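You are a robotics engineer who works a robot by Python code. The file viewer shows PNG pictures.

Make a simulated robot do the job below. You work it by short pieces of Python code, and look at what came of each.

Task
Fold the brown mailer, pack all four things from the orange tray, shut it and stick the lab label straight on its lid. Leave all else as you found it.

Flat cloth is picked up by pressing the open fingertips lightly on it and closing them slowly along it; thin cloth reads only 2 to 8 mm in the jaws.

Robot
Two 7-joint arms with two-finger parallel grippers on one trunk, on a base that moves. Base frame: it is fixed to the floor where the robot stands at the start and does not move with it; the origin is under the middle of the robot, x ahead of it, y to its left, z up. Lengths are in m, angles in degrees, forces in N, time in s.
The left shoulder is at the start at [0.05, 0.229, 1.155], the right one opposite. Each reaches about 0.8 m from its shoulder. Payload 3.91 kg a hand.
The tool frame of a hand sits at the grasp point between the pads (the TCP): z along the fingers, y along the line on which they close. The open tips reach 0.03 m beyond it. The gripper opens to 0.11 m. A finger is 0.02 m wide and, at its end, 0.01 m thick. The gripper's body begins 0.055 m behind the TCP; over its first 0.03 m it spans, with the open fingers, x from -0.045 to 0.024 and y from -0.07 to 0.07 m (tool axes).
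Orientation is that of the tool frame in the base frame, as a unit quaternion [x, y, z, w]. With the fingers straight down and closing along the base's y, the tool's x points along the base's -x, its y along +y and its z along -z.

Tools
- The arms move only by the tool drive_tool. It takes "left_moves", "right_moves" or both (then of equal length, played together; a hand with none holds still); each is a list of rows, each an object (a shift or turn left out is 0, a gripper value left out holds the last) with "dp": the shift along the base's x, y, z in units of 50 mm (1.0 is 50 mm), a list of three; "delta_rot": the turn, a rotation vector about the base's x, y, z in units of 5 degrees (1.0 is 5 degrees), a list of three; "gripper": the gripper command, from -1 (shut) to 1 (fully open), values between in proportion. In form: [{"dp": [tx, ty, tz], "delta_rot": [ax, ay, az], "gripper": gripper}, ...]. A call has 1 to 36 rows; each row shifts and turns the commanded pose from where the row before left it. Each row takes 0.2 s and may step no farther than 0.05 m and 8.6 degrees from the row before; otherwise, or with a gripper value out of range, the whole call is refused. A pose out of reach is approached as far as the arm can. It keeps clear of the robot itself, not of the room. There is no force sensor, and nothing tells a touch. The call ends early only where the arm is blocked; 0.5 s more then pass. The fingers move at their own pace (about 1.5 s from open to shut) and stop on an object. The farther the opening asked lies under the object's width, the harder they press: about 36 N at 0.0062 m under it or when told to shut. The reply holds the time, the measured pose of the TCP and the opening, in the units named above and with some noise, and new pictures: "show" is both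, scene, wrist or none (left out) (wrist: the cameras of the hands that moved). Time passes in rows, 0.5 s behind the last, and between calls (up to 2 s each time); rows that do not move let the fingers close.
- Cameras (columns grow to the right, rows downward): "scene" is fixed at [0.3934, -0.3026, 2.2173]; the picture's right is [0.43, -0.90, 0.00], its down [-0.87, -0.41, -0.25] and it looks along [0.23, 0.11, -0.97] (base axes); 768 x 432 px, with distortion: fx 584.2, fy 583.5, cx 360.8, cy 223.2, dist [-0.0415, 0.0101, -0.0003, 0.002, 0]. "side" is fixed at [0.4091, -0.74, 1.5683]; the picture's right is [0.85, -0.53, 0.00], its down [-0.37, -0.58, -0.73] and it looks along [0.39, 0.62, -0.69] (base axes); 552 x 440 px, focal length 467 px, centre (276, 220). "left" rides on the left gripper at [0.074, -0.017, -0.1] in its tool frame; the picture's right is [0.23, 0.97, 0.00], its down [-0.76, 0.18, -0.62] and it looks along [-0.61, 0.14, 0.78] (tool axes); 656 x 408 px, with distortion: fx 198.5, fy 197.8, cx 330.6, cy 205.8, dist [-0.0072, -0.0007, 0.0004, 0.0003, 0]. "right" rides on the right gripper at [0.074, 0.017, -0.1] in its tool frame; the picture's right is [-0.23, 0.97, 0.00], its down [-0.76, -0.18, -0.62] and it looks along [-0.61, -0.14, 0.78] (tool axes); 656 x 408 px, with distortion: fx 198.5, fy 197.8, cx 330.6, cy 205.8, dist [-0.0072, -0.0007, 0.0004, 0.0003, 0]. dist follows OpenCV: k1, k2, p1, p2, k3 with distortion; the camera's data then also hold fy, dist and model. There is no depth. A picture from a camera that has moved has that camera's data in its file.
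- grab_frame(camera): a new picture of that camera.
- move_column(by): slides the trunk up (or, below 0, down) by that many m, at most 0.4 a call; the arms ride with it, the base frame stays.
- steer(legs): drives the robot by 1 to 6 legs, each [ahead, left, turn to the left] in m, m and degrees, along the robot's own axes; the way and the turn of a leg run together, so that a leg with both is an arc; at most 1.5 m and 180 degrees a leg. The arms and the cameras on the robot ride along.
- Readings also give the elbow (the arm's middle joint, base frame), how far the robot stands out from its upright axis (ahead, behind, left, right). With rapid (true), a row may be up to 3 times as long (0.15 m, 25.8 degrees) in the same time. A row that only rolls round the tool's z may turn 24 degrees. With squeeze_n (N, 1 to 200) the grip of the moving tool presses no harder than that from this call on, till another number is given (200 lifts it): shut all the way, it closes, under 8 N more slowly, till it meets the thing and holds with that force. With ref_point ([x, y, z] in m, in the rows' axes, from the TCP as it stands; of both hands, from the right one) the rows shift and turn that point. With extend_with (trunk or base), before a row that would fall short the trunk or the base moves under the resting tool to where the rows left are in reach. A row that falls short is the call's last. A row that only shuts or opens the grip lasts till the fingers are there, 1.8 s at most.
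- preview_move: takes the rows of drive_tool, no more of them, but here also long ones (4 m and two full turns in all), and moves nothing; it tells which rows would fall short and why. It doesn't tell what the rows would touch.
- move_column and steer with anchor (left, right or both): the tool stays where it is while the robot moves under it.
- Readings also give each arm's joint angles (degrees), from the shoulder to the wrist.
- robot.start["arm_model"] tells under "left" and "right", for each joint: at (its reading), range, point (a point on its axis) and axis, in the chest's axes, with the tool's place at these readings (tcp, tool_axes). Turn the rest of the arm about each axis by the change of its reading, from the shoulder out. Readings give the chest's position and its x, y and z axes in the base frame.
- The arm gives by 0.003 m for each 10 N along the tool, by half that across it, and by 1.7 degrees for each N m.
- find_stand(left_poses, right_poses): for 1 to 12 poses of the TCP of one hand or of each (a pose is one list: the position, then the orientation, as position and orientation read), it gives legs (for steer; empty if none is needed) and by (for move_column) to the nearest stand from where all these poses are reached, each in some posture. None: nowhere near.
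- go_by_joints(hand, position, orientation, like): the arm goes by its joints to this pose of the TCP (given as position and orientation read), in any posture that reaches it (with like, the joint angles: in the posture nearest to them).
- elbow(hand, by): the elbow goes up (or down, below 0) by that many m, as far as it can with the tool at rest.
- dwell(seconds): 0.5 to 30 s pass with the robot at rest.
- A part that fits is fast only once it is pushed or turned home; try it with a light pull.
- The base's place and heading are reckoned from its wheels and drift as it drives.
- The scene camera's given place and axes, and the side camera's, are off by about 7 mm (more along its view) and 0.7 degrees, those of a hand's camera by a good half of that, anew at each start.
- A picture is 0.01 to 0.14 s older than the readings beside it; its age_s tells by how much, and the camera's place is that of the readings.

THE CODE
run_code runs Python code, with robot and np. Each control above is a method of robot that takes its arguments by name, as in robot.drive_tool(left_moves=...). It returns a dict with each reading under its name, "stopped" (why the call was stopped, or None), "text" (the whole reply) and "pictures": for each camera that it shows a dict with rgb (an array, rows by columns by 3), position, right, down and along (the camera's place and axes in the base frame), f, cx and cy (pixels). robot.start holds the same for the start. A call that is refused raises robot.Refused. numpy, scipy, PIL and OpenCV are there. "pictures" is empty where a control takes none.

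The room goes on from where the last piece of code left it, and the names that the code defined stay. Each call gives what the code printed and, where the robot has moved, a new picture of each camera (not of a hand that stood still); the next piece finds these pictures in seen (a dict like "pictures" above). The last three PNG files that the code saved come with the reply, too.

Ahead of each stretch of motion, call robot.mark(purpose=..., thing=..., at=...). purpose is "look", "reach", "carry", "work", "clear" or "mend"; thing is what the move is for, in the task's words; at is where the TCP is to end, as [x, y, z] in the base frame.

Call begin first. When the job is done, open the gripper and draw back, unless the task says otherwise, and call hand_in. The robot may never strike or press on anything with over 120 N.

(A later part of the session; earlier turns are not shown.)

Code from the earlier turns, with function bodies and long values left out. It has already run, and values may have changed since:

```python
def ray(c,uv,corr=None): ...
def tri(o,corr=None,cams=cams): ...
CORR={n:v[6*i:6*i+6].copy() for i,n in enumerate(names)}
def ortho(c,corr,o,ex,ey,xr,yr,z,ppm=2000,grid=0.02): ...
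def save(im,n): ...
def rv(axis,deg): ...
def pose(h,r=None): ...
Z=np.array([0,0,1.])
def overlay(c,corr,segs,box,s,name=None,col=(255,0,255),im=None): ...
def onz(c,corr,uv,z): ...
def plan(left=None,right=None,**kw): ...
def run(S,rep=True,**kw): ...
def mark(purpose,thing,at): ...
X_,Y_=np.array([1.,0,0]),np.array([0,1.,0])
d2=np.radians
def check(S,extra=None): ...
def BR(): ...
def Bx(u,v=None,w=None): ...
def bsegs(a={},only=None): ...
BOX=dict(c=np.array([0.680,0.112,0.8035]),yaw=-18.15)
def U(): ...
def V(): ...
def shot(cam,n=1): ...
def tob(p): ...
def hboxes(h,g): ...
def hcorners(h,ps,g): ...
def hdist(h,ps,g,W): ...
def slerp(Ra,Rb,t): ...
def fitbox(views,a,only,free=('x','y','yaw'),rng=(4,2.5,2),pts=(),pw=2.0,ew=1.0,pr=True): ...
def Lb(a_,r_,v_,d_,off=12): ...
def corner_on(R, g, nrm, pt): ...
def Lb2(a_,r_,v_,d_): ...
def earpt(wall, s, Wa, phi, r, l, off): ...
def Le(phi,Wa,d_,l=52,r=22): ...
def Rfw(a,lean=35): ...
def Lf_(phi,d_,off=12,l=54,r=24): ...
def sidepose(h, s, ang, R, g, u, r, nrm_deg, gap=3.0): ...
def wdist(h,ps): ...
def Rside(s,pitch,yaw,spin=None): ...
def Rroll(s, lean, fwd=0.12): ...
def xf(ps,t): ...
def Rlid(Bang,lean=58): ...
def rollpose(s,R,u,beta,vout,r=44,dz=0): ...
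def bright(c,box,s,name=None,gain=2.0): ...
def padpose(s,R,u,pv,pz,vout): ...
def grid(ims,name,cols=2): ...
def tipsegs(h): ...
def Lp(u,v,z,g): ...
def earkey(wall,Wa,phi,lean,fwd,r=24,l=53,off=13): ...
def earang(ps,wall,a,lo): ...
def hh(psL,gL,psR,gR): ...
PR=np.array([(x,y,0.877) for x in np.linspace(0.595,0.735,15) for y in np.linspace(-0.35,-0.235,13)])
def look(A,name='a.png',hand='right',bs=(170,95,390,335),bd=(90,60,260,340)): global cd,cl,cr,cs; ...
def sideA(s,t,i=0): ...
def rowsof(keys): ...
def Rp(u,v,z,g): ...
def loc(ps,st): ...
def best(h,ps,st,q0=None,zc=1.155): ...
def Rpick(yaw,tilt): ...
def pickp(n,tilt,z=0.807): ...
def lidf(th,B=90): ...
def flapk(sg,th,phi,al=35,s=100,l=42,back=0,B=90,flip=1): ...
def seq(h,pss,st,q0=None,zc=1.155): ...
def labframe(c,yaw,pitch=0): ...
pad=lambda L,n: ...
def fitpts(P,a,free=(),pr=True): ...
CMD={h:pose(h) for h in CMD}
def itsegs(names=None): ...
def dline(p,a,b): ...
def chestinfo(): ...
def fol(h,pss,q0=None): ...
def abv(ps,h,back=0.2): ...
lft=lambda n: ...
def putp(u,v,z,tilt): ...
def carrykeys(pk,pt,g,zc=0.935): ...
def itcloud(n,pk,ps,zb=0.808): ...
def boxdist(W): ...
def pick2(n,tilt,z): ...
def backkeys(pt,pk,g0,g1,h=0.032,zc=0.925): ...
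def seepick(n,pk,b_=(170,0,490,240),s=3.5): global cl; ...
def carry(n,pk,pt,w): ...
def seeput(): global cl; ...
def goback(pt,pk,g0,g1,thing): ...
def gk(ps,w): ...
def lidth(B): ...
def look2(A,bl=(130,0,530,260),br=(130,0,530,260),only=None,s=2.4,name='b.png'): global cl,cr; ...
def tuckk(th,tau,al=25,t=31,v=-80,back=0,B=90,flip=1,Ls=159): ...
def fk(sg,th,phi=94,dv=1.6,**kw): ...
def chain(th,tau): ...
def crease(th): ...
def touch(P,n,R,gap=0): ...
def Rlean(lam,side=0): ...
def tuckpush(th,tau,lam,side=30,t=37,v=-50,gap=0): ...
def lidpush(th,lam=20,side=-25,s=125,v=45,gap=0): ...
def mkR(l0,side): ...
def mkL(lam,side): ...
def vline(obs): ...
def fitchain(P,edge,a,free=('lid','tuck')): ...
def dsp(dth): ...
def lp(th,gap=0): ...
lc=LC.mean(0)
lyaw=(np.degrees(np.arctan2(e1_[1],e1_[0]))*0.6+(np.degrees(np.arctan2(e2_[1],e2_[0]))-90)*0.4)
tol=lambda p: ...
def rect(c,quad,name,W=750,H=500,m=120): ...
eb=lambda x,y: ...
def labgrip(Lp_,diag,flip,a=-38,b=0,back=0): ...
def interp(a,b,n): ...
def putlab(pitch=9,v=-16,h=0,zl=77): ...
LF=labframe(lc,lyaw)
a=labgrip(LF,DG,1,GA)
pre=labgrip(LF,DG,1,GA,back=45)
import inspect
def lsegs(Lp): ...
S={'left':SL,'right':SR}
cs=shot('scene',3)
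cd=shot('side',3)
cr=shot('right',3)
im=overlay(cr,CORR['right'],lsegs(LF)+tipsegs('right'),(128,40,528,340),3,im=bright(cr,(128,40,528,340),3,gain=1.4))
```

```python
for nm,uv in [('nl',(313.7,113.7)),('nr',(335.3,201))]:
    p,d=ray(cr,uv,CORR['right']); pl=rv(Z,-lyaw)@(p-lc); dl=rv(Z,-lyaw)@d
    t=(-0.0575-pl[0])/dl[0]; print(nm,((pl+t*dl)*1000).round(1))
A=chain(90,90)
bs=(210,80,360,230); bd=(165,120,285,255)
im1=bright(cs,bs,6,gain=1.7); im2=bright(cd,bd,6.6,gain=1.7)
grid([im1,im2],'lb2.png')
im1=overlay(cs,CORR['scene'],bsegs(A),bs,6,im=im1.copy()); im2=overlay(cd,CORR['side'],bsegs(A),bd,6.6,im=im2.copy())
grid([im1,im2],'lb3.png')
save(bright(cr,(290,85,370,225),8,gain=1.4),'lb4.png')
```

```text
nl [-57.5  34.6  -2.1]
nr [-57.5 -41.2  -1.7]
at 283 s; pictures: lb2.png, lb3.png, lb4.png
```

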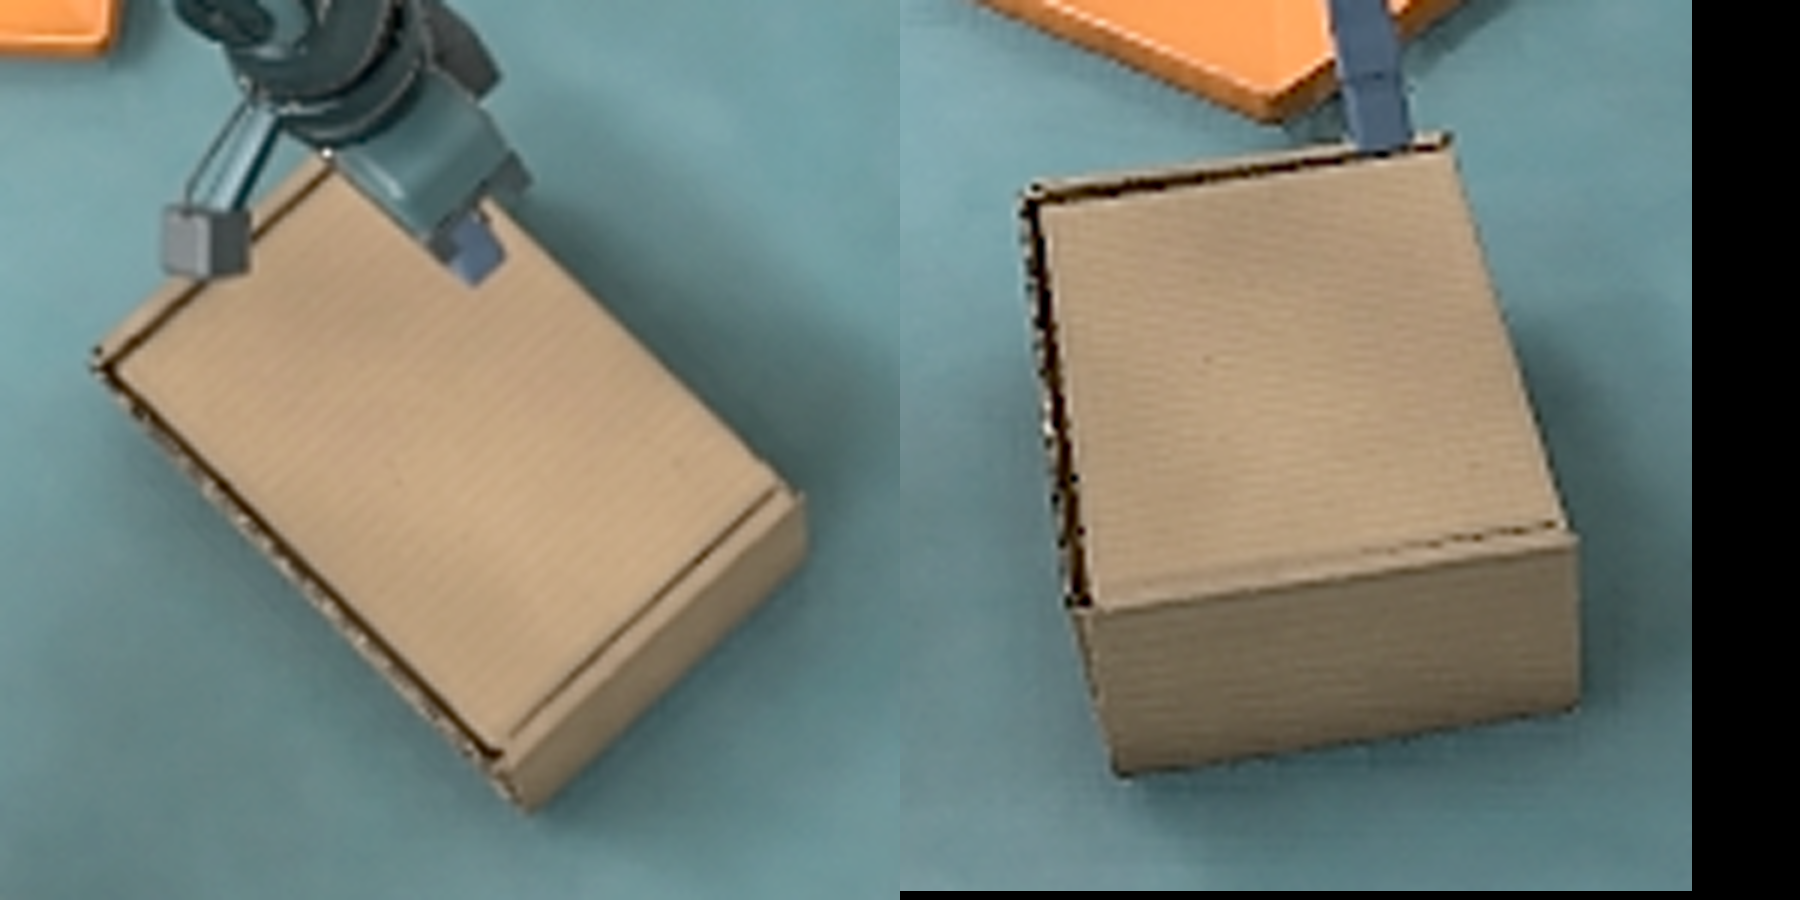

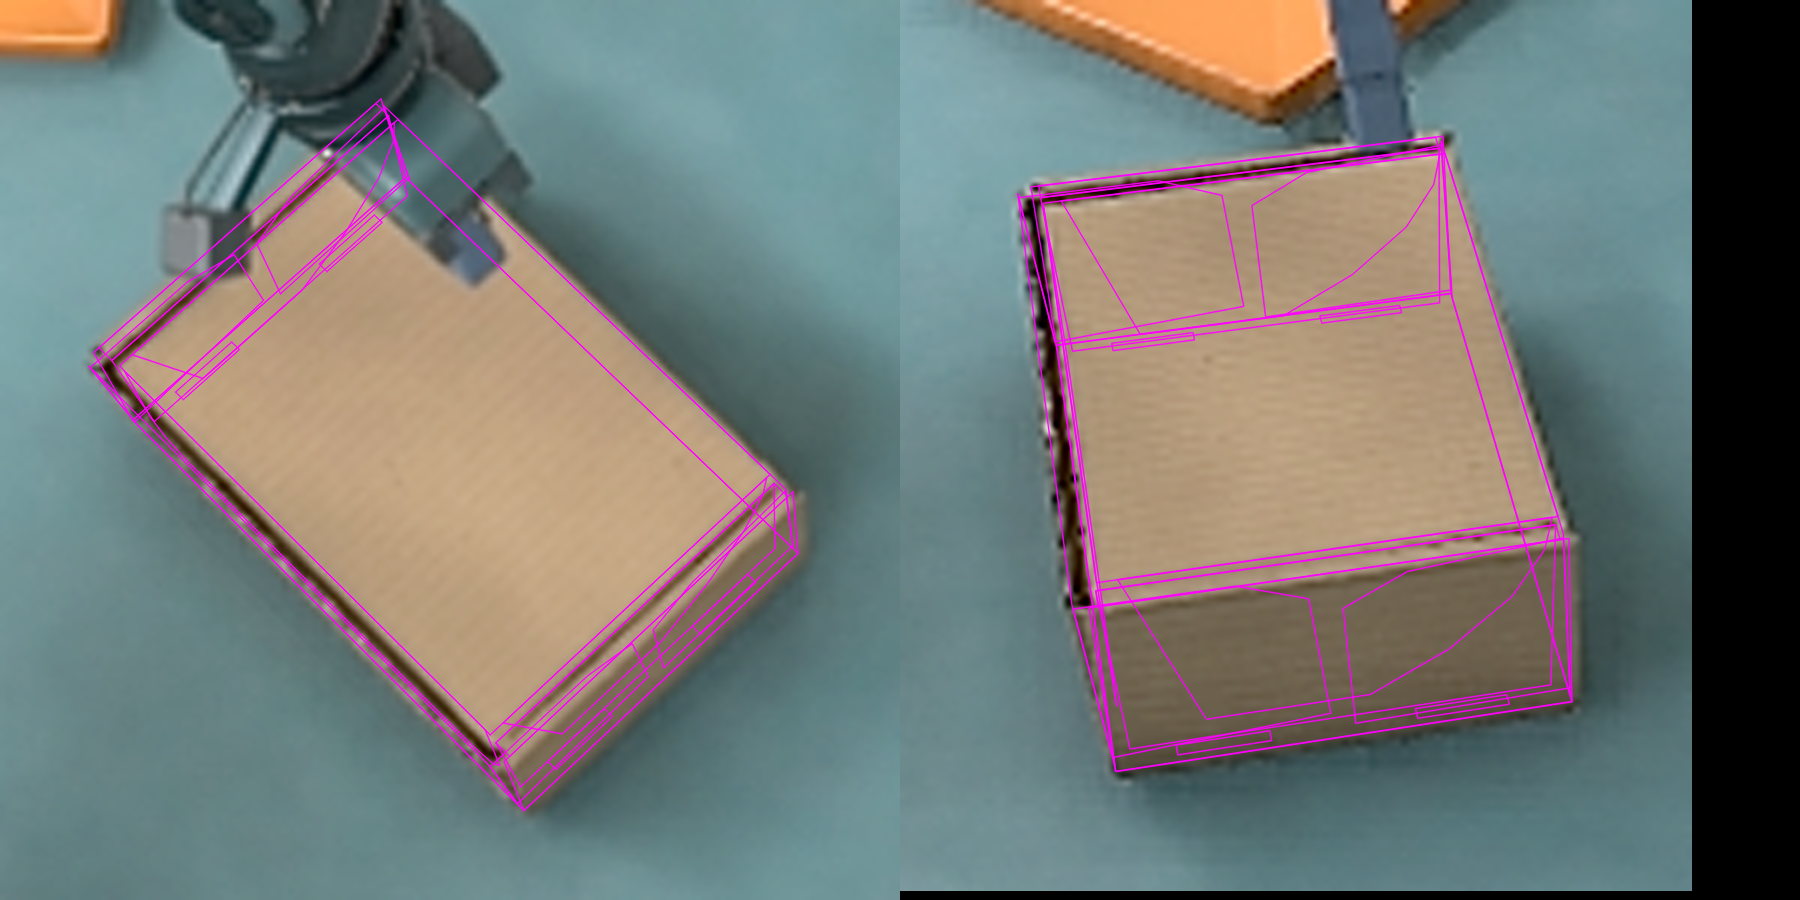

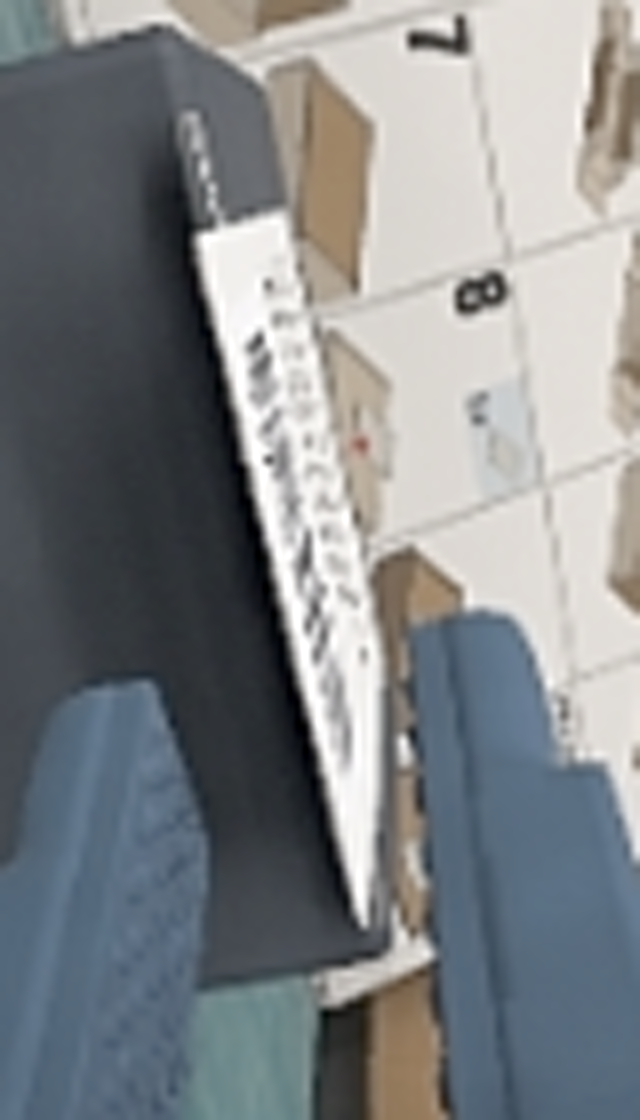

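```python
lc=lc+rv(Z,lyaw)@np.array([0.0005,-0.003,-0.0017]); LF=labframe(lc,lyaw)
a=labgrip(LF,12,1,-40,0,0)
mark('reach','lab label',a[0])
S=plan(right=[gk(a,14)],v=0.018)
S['right'].append(a+(-1,))
print(len(S['right']))
run(S)
cs=shot('scene',3); cd=shot('side',3); cr=shot('right',3)
im=overlay(cr,CORR['right'],lsegs(LF)+tipsegs('right'),(228,40,428,280),4,im=bright(cr,(228,40,428,280),4,gain=1.4))
grid([im,bright(cd,(180,255,330,385),6,gain=1.5)],'lb5.png')
```

```text
6
left [0.8274 0.0894 0.9836] err mm [1.1 1.1 1.7] deg [ 0.1 -0.   0.3] w 0.0 [91.8, 18.8, -90.7, 71.7, 95.3, -75.1, 57.5]
right [ 0.5831 -0.2996  0.8758] err mm [-2.  -0.4  0.4] deg [0.1 0.  0.1] w 0.0004 [2.0, 40.6, 7.1, 73.6, 135.1, -50.5, -7.6]
t 285.2 chest [0.2996, 0.3027, 1.1545] stopped None
at 285 s; pictures: scene, right, side, lb5.png
```

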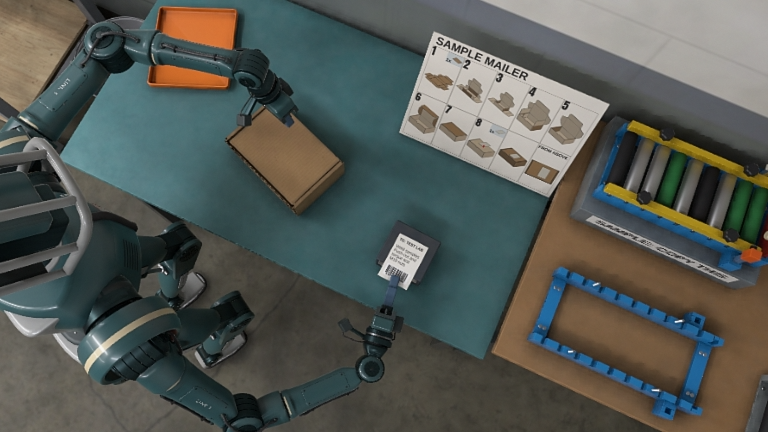

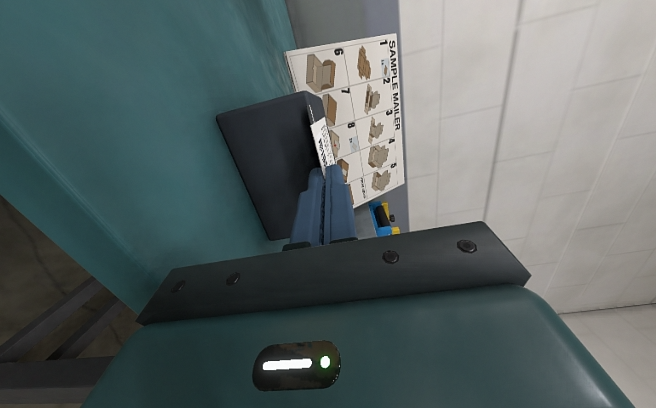

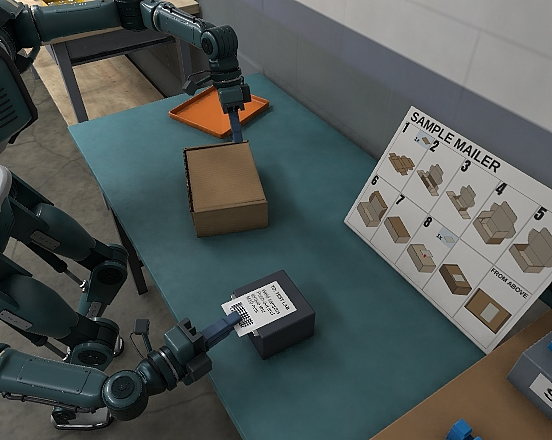

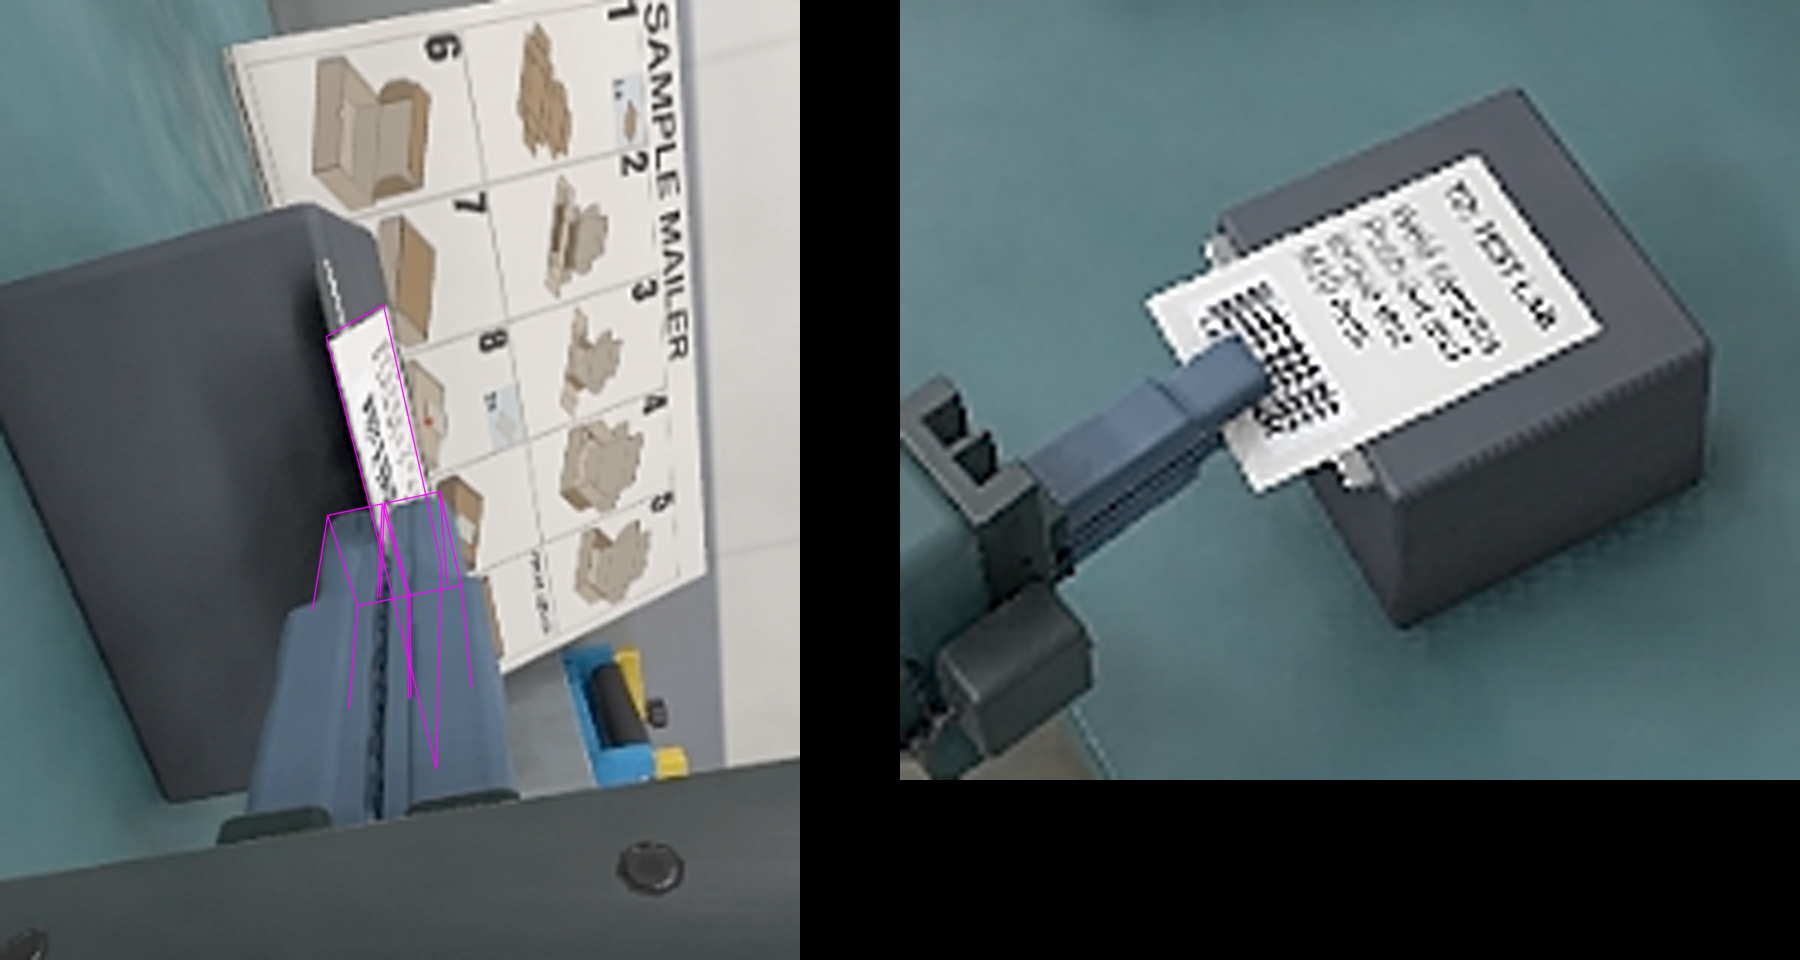

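```python
ah=(a[0]+np.array([-0.018,0.004,0.04]),a[1])
mark('carry','lab label',ah[0])
S=plan(right=[ah+(-1,)],v=0.012)
print(len(S['right']))
run(S)
cs=shot('scene',3); cd=shot('side',3); cr=shot('right',3)
# label pose in the tool frame (nominal)
LT=(a[1].T@(LF[0]-a[0]),a[1].T@LF[1])
def labnow(ps=None,LT_=None):
    p,R=ps or CMD['right']; t=LT_ or LT; return p+R@t[0],R@t[1]
im=overlay(cr,CORR['right'],lsegs(labnow((pose('right')))),(228,40,428,280),4,im=bright(cr,(228,40,428,280),4,gain=1.4))
bd=(160,235,330,385)
grid([im,overlay(cd,CORR['side'],lsegs(labnow()),bd,6,im=bright(cd,bd,6,gain=1.5))],'lb6.png')
```

```text
6
left [0.8274 0.0894 0.9836] err mm [1.1 1.1 1.7] deg [ 0.1 -0.   0.3] w 0.0 [91.8, 18.8, -90.7, 71.7, 95.3, -75.1, 57.5]
right [ 0.5656 -0.295   0.917 ] err mm [-1.5  0.2  1.6] deg [ 0.2 -0.   0.1] w 0.0003 [-4.6, 45.4, 10.8, 83.1, 137.1, -46.7, -2.3]
t 286.7 chest [0.2996, 0.3027, 1.1543] stopped None
at 287 s; pictures: scene, right, side
```

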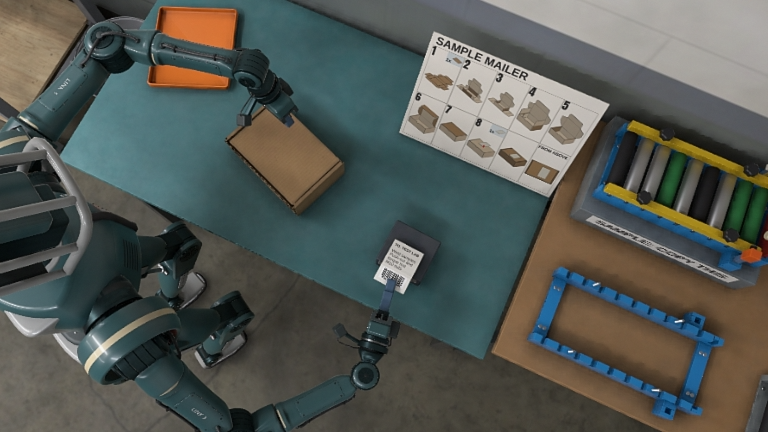

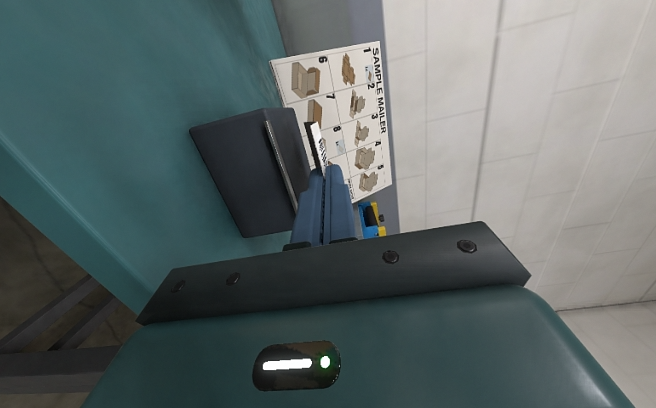

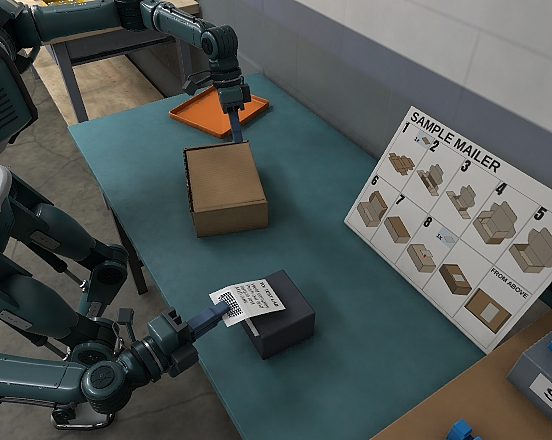

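View /workdir/runs/start0/lb6.png

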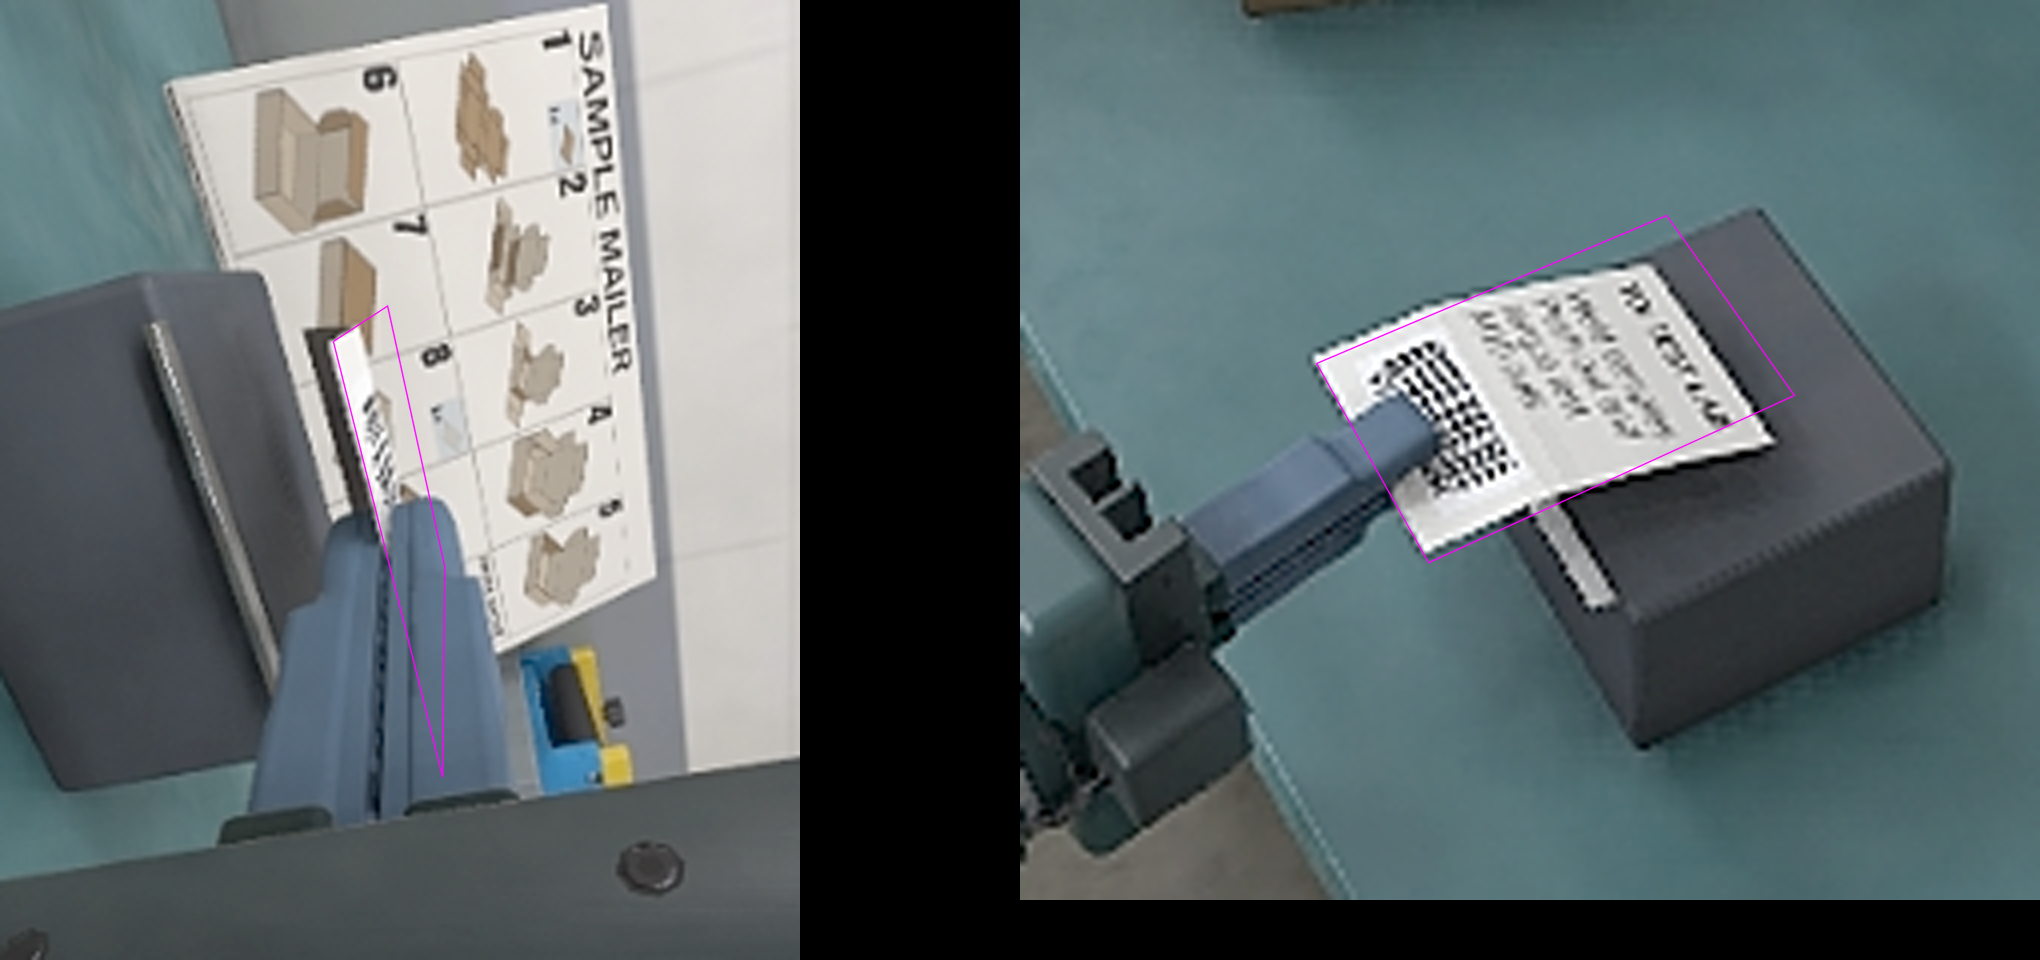

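```python
cs=shot('scene',6); cd=shot('side',6); cr=shot('right',4)
bs=(362,228,437,303); bd=(200,262,300,337)
save(np.hstack([bright(cs,bs,12,gain=1.3),bright(cd,bd,12,gain=1.3)[:, :1100]]),'lb7.png')
save(bright(cr,(295,110,355,190),12,gain=1.4),'lb8.png')
```

```text
at 287 s; pictures: lb7.png, lb8.png
```

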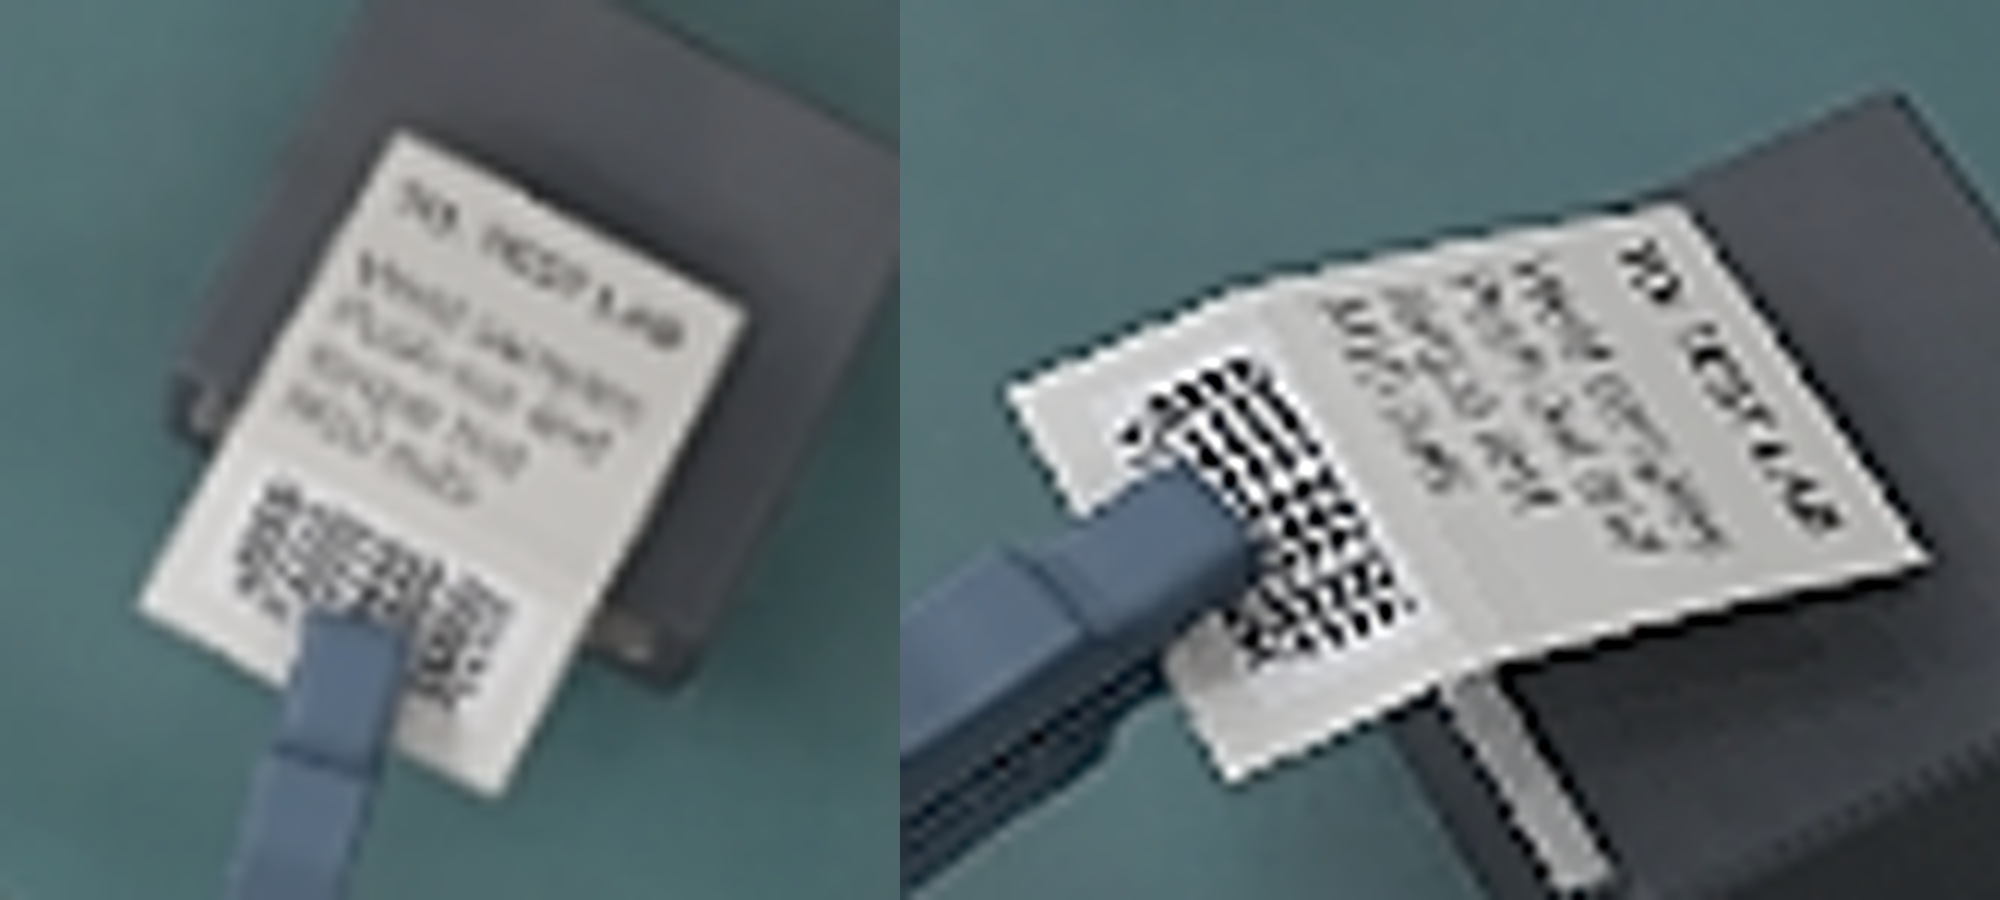

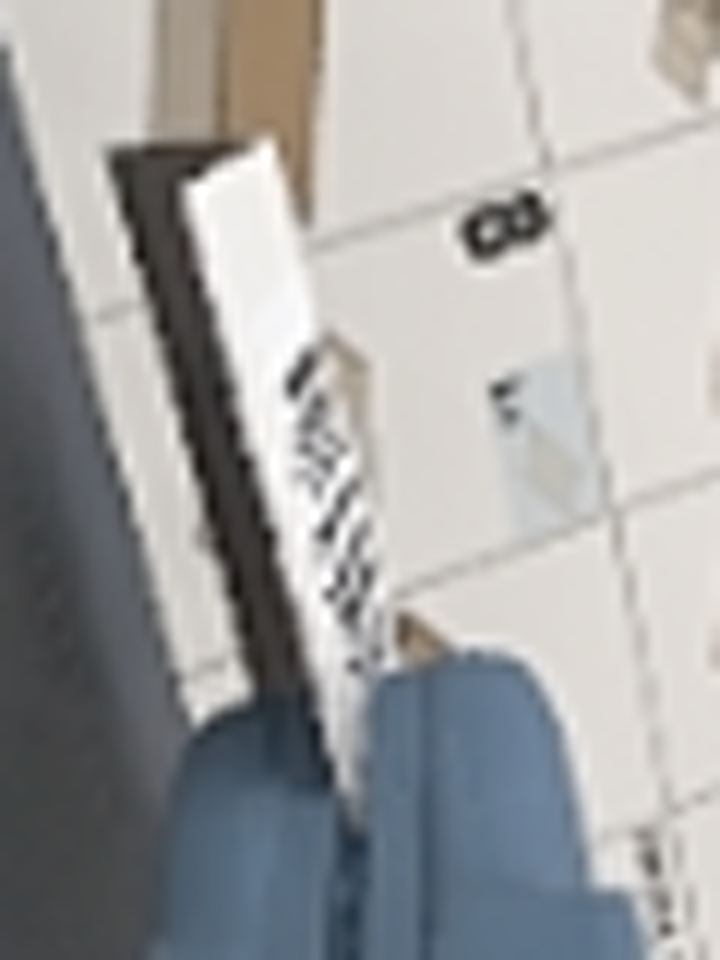

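```python
sS=lambda x,y:(362+x/12,228+y/12); sD=lambda x,y:(200+(x-900)/12,262+y/12); sR=lambda x,y:(295+x/12,110+y/12)
C3={'scene':cs,'side':cd,'right':cr}
obs={'NL':{'scene':sS(136,606),'side':sD(1003,385)},'NR':{'scene':sS(497,801),'side':sD(1230,785)},
     'FL':{'scene':sS(399,127),'side':sD(1682,200)},'FR':{'scene':sS(751,307),'side':sD(1932,560)},
     'HL':{'scene':sS(238,420),'side':sD(1240,287)},'HR':{'scene':sS(590,605),'side':sD(1470,667)}}
Ln=labnow()
for k,o in obs.items():
    P=tri(o,CORR,C3); print(k,P.round(4),(Ln[1].T@(P-Ln[0])*1000).round(1))
for k,uv in [('NL',sR(184,185)),('HL',sR(273,137)),('FL',sR(104,148))]:
    o=dict(obs[k]); o['right']=uv; P=tri(o,CORR,C3); print(k,'+cam',(Ln[1].T@(P-Ln[0])*1000).round(1))
    p,d=ray(cr,uv,CORR['right']); Lm=labnow(pose('right')); pl=Lm[1].T@(p-Lm[0]); dl=Lm[1].T@d; t=(0.0385-pl[1])/dl[1]; print('   on b=38.5',((pl+t*dl)*1000).round(1))
```

```text
NL [ 0.5813 -0.2494  0.9179] [-57.9  40.3   2.5]
NR [ 0.5767 -0.3262  0.9168] [-57.8 -36.5   1.4]
FL [ 0.6923 -0.2557  0.8933] [ 53.2  41.  -22. ]
FR [ 0.6883 -0.3322  0.8923] [ 54.  -35.7 -23.1]
HL [ 0.6204 -0.2519  0.9174] [-18.8  40.3   2. ]
HR [ 0.6162 -0.3267  0.9156] [-18.3 -34.6   0.3]
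NL +cam [-57.9  39.9   1.6]
   on b=38.5 [-55.1  38.5  -0.9]
HL +cam [-18.8  39.6   1.8]
   on b=38.5 [-24.7  38.5   0.4]
FL +cam [ 53.   39.9 -21.6]
   on b=38.5 [ 36.2  38.5 -20.6]
at 287 s; pictures: none, as the robot has not moved
```

```python
cl=shot('left',4)
ims=[]
for nm,c in [('scene',cs),('side',cd)]:
    im=ortho(c,CORR[nm],BOX['c'],U(),V(),(-0.11,0.11),(-0.15,0.15),0.803+0.076,ppm=3200,grid=0.02)
    ims.append(np.clip(255*(im/255.)**0.7*1.2,0,255).astype(np.uint8))
grid(ims,'lb9.png')
print(BOX)
```

```text
{'c': array([0.78316402, 0.08524794, 0.803     ]), 'yaw': np.float64(-20.192507188292655)}
at 287 s; pictures: lb9.png
```

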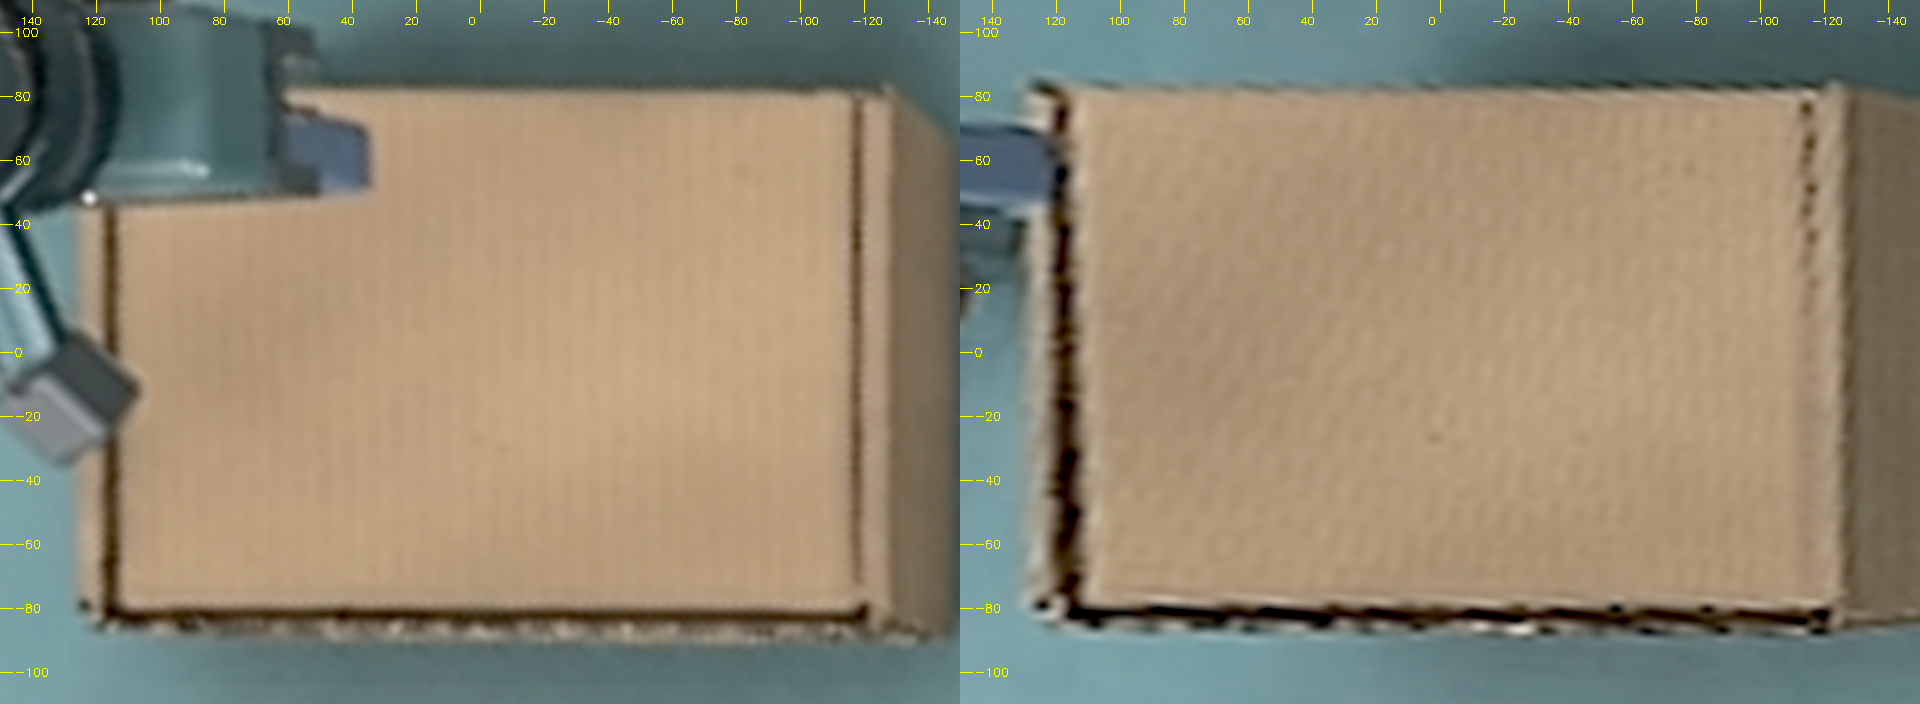

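```python
BOX['yaw']=-20.35
LT2=(LT[0]+LT[1]@np.array([-0.0003,0.002,0]),LT[1]@rv(Z,0.35))
def handat(uH,v,wH,pitch,dyaw=0,LT_=None):
    t=LT_ or LT2; Rl=rv(Z,BOX['yaw']+dyaw)@rv(Y_,pitch); c=Bx(uH,v,wH)+Rl[:,0]*0.0192
    R=Rl@t[1].T; return c-R@t[0],R
def labpts(ps,droop=18,LT_=None):
    c,Rl=labnow(ps,LT_ or LT2); f=lambda a,b,z:c+Rl@np.array([a,b,z])/1000
    fa,fz=-19.2+76.7*np.cos(d2(droop)),-76.7*np.sin(d2(droop))
    return [f(-57.5,38.5,0),f(-19.2,38.5,0),f(fa,38.5,fz),f(fa,-38.5,fz),f(-19.2,-38.5,0),f(-57.5,-38.5,0)]
VT=-17
hv=handat(-13.4,VT,118,3)
mid=(np.array([0.615,-0.11,0.938]),slerp(CMD['right'][1],hv[1],0.5))
k2=handat(-22,VT-45,128,2,3)
S=plan(right=[mid+(-1,),k2+(-1,),hv+(-1,1.6)],v=0.034)
for s in S['right']:
    P=np.array([tob(p) for p in labpts(s[:2])]); print(s[0].round(3),'far L',P[2].round(0),'far R',P[3].round(0),hh(CMD['left'],0,s[:2],0))
fin=handat(-18.3,VT,82,13)
check(S,{'right':[fin]})
C=hcorners('right',fin,0); Cb=np.array([tob(p) for p in C]); print(Cb[np.argsort(Cb[:,2])[:14]].round(1))
```

```text
[ 0.569 -0.284  0.918] far L [  32. -341.   91.] far R [  54. -415.   91.] ('tip', 398)
[ 0.573 -0.259  0.922] far L [  29. -318.   95.] far R [  49. -393.   95.] ('tip', 374)
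[ 0.58  -0.226  0.928] far L [  26. -288.  100.] far R [  44. -363.  100.] ('tip', 343)
[ 0.589 -0.194  0.932] far L [  25. -258.  104.] far R [  41. -333.  104.] ('tip', 313)
[ 0.598 -0.162  0.936] far L [  24. -228.  107.] far R [  38. -303.  106.] ('tip', 282)
[ 0.608 -0.131  0.938] far L [  24. -197.  108.] far R [  36. -273.  108.] ('tip', 253)
[ 0.619 -0.099  0.938] far L [  25. -167.  108.] far R [  35. -243.  108.] ('tip', 226)
[ 0.633 -0.067  0.938] far L [  27. -134.  107.] far R [  37. -211.  107.] ('tip', 197)
[ 0.649 -0.034  0.937] far L [  32. -100.  106.] far R [  40. -177.  106.] ('tip', 168)
[ 0.666 -0.003  0.936] far L [ 38. -67. 105.] far R [  45. -144.  105.] ('tip', 137)
[0.681 0.024 0.934] far L [ 44. -38. 103.] far R [  49. -115.  103.] ('tip', 111)
[0.694 0.048 0.932] far L [ 49. -14. 101.] far R [ 53. -91. 101.] ('tip', 92)
[0.705 0.067 0.929] far L [54.  5. 97.] far R [ 55. -72.  97.] ('tip', 79)
[0.712 0.079 0.925] far L [57. 17. 93.] far R [ 57. -60.  93.] ('tip', 74)
[0.715 0.084 0.924] far L [58. 21. 91.] far R [ 58. -56.  91.] ('tip', 72)
15 rows (every 1): every row is in reach
[[-127.5  -59.4   48.7]
 [-136.9  -12.4   50.9]
 [-184.8  -71.5   61.9]
 [-194.2  -24.5   64.1]
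 [-177.8  -89.2   75.7]
 [ -58.4  -34.5   75.9]
 [ -38.7  -28.1   76.4]
 [ -63.1  -11.    76.9]
 [ -42.4   -9.5   77.3]
 [-194.4   -6.9   79.5]
 [ -57.8  -32.1   80.8]
 [ -61.5  -13.5   81.7]
 [-129.8  -83.    85.2]
 [ -36.4  -28.1   86.2]]
at 287 s; pictures: scene, side
```

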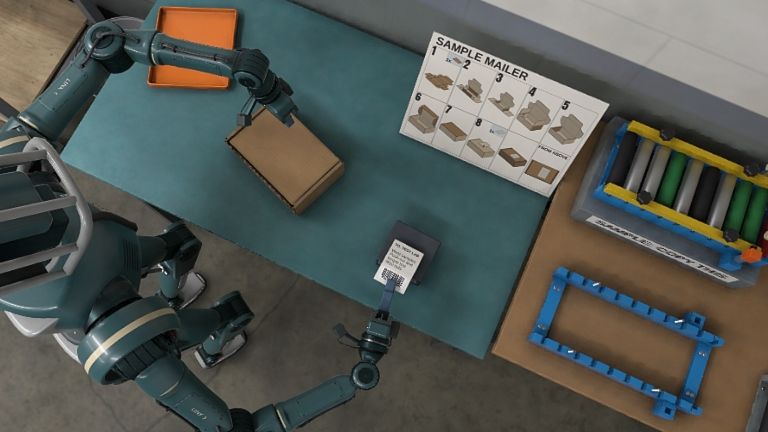

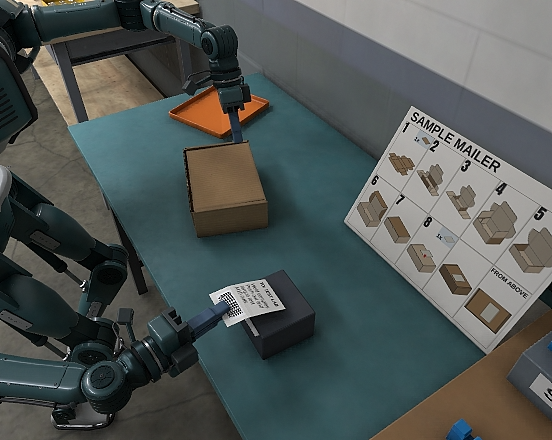

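```python
mark('carry','lab label',hv[0])
run(S)
cs=shot('scene',5); cd=shot('side',5); cr=shot('right',3); cl=shot('left',3)
def l2segs(ps,droop=18):
    P=labpts(ps,droop); return [(P[i],P[(i+1)%6]) for i in range(6)]
bs=(235,105,335,205); bd=(170,125,270,225)
im1=overlay(cs,CORR['scene'],l2segs(CMD['right']),bs,9,im=bright(cs,bs,9,gain=1.4)); im2=overlay(cd,CORR['side'],l2segs(CMD['right']),bd,9,im=bright(cd,bd,9,gain=1.4))
save(np.hstack([im1,im2]),'lc1.png')
```

```text
left [0.8274 0.0893 0.9835] err mm [1.1 1.  1.6] deg [ 0.1 -0.   0.3] w 0.0 [91.9, 18.8, -90.7, 71.7, 95.4, -75.2, 57.5]
right [0.7134 0.0839 0.9233] err mm [-1.9 -0.1 -0.3] deg [-0.1 -0.3  0.3] w 0.0003 [15.6, 22.0, -55.8, 115.7, 133.9, 47.7, -22.1]
t 290.2 chest [0.3004, 0.3024, 1.1531] stopped None
at 290 s; pictures: scene, right, side, lc1.png
```

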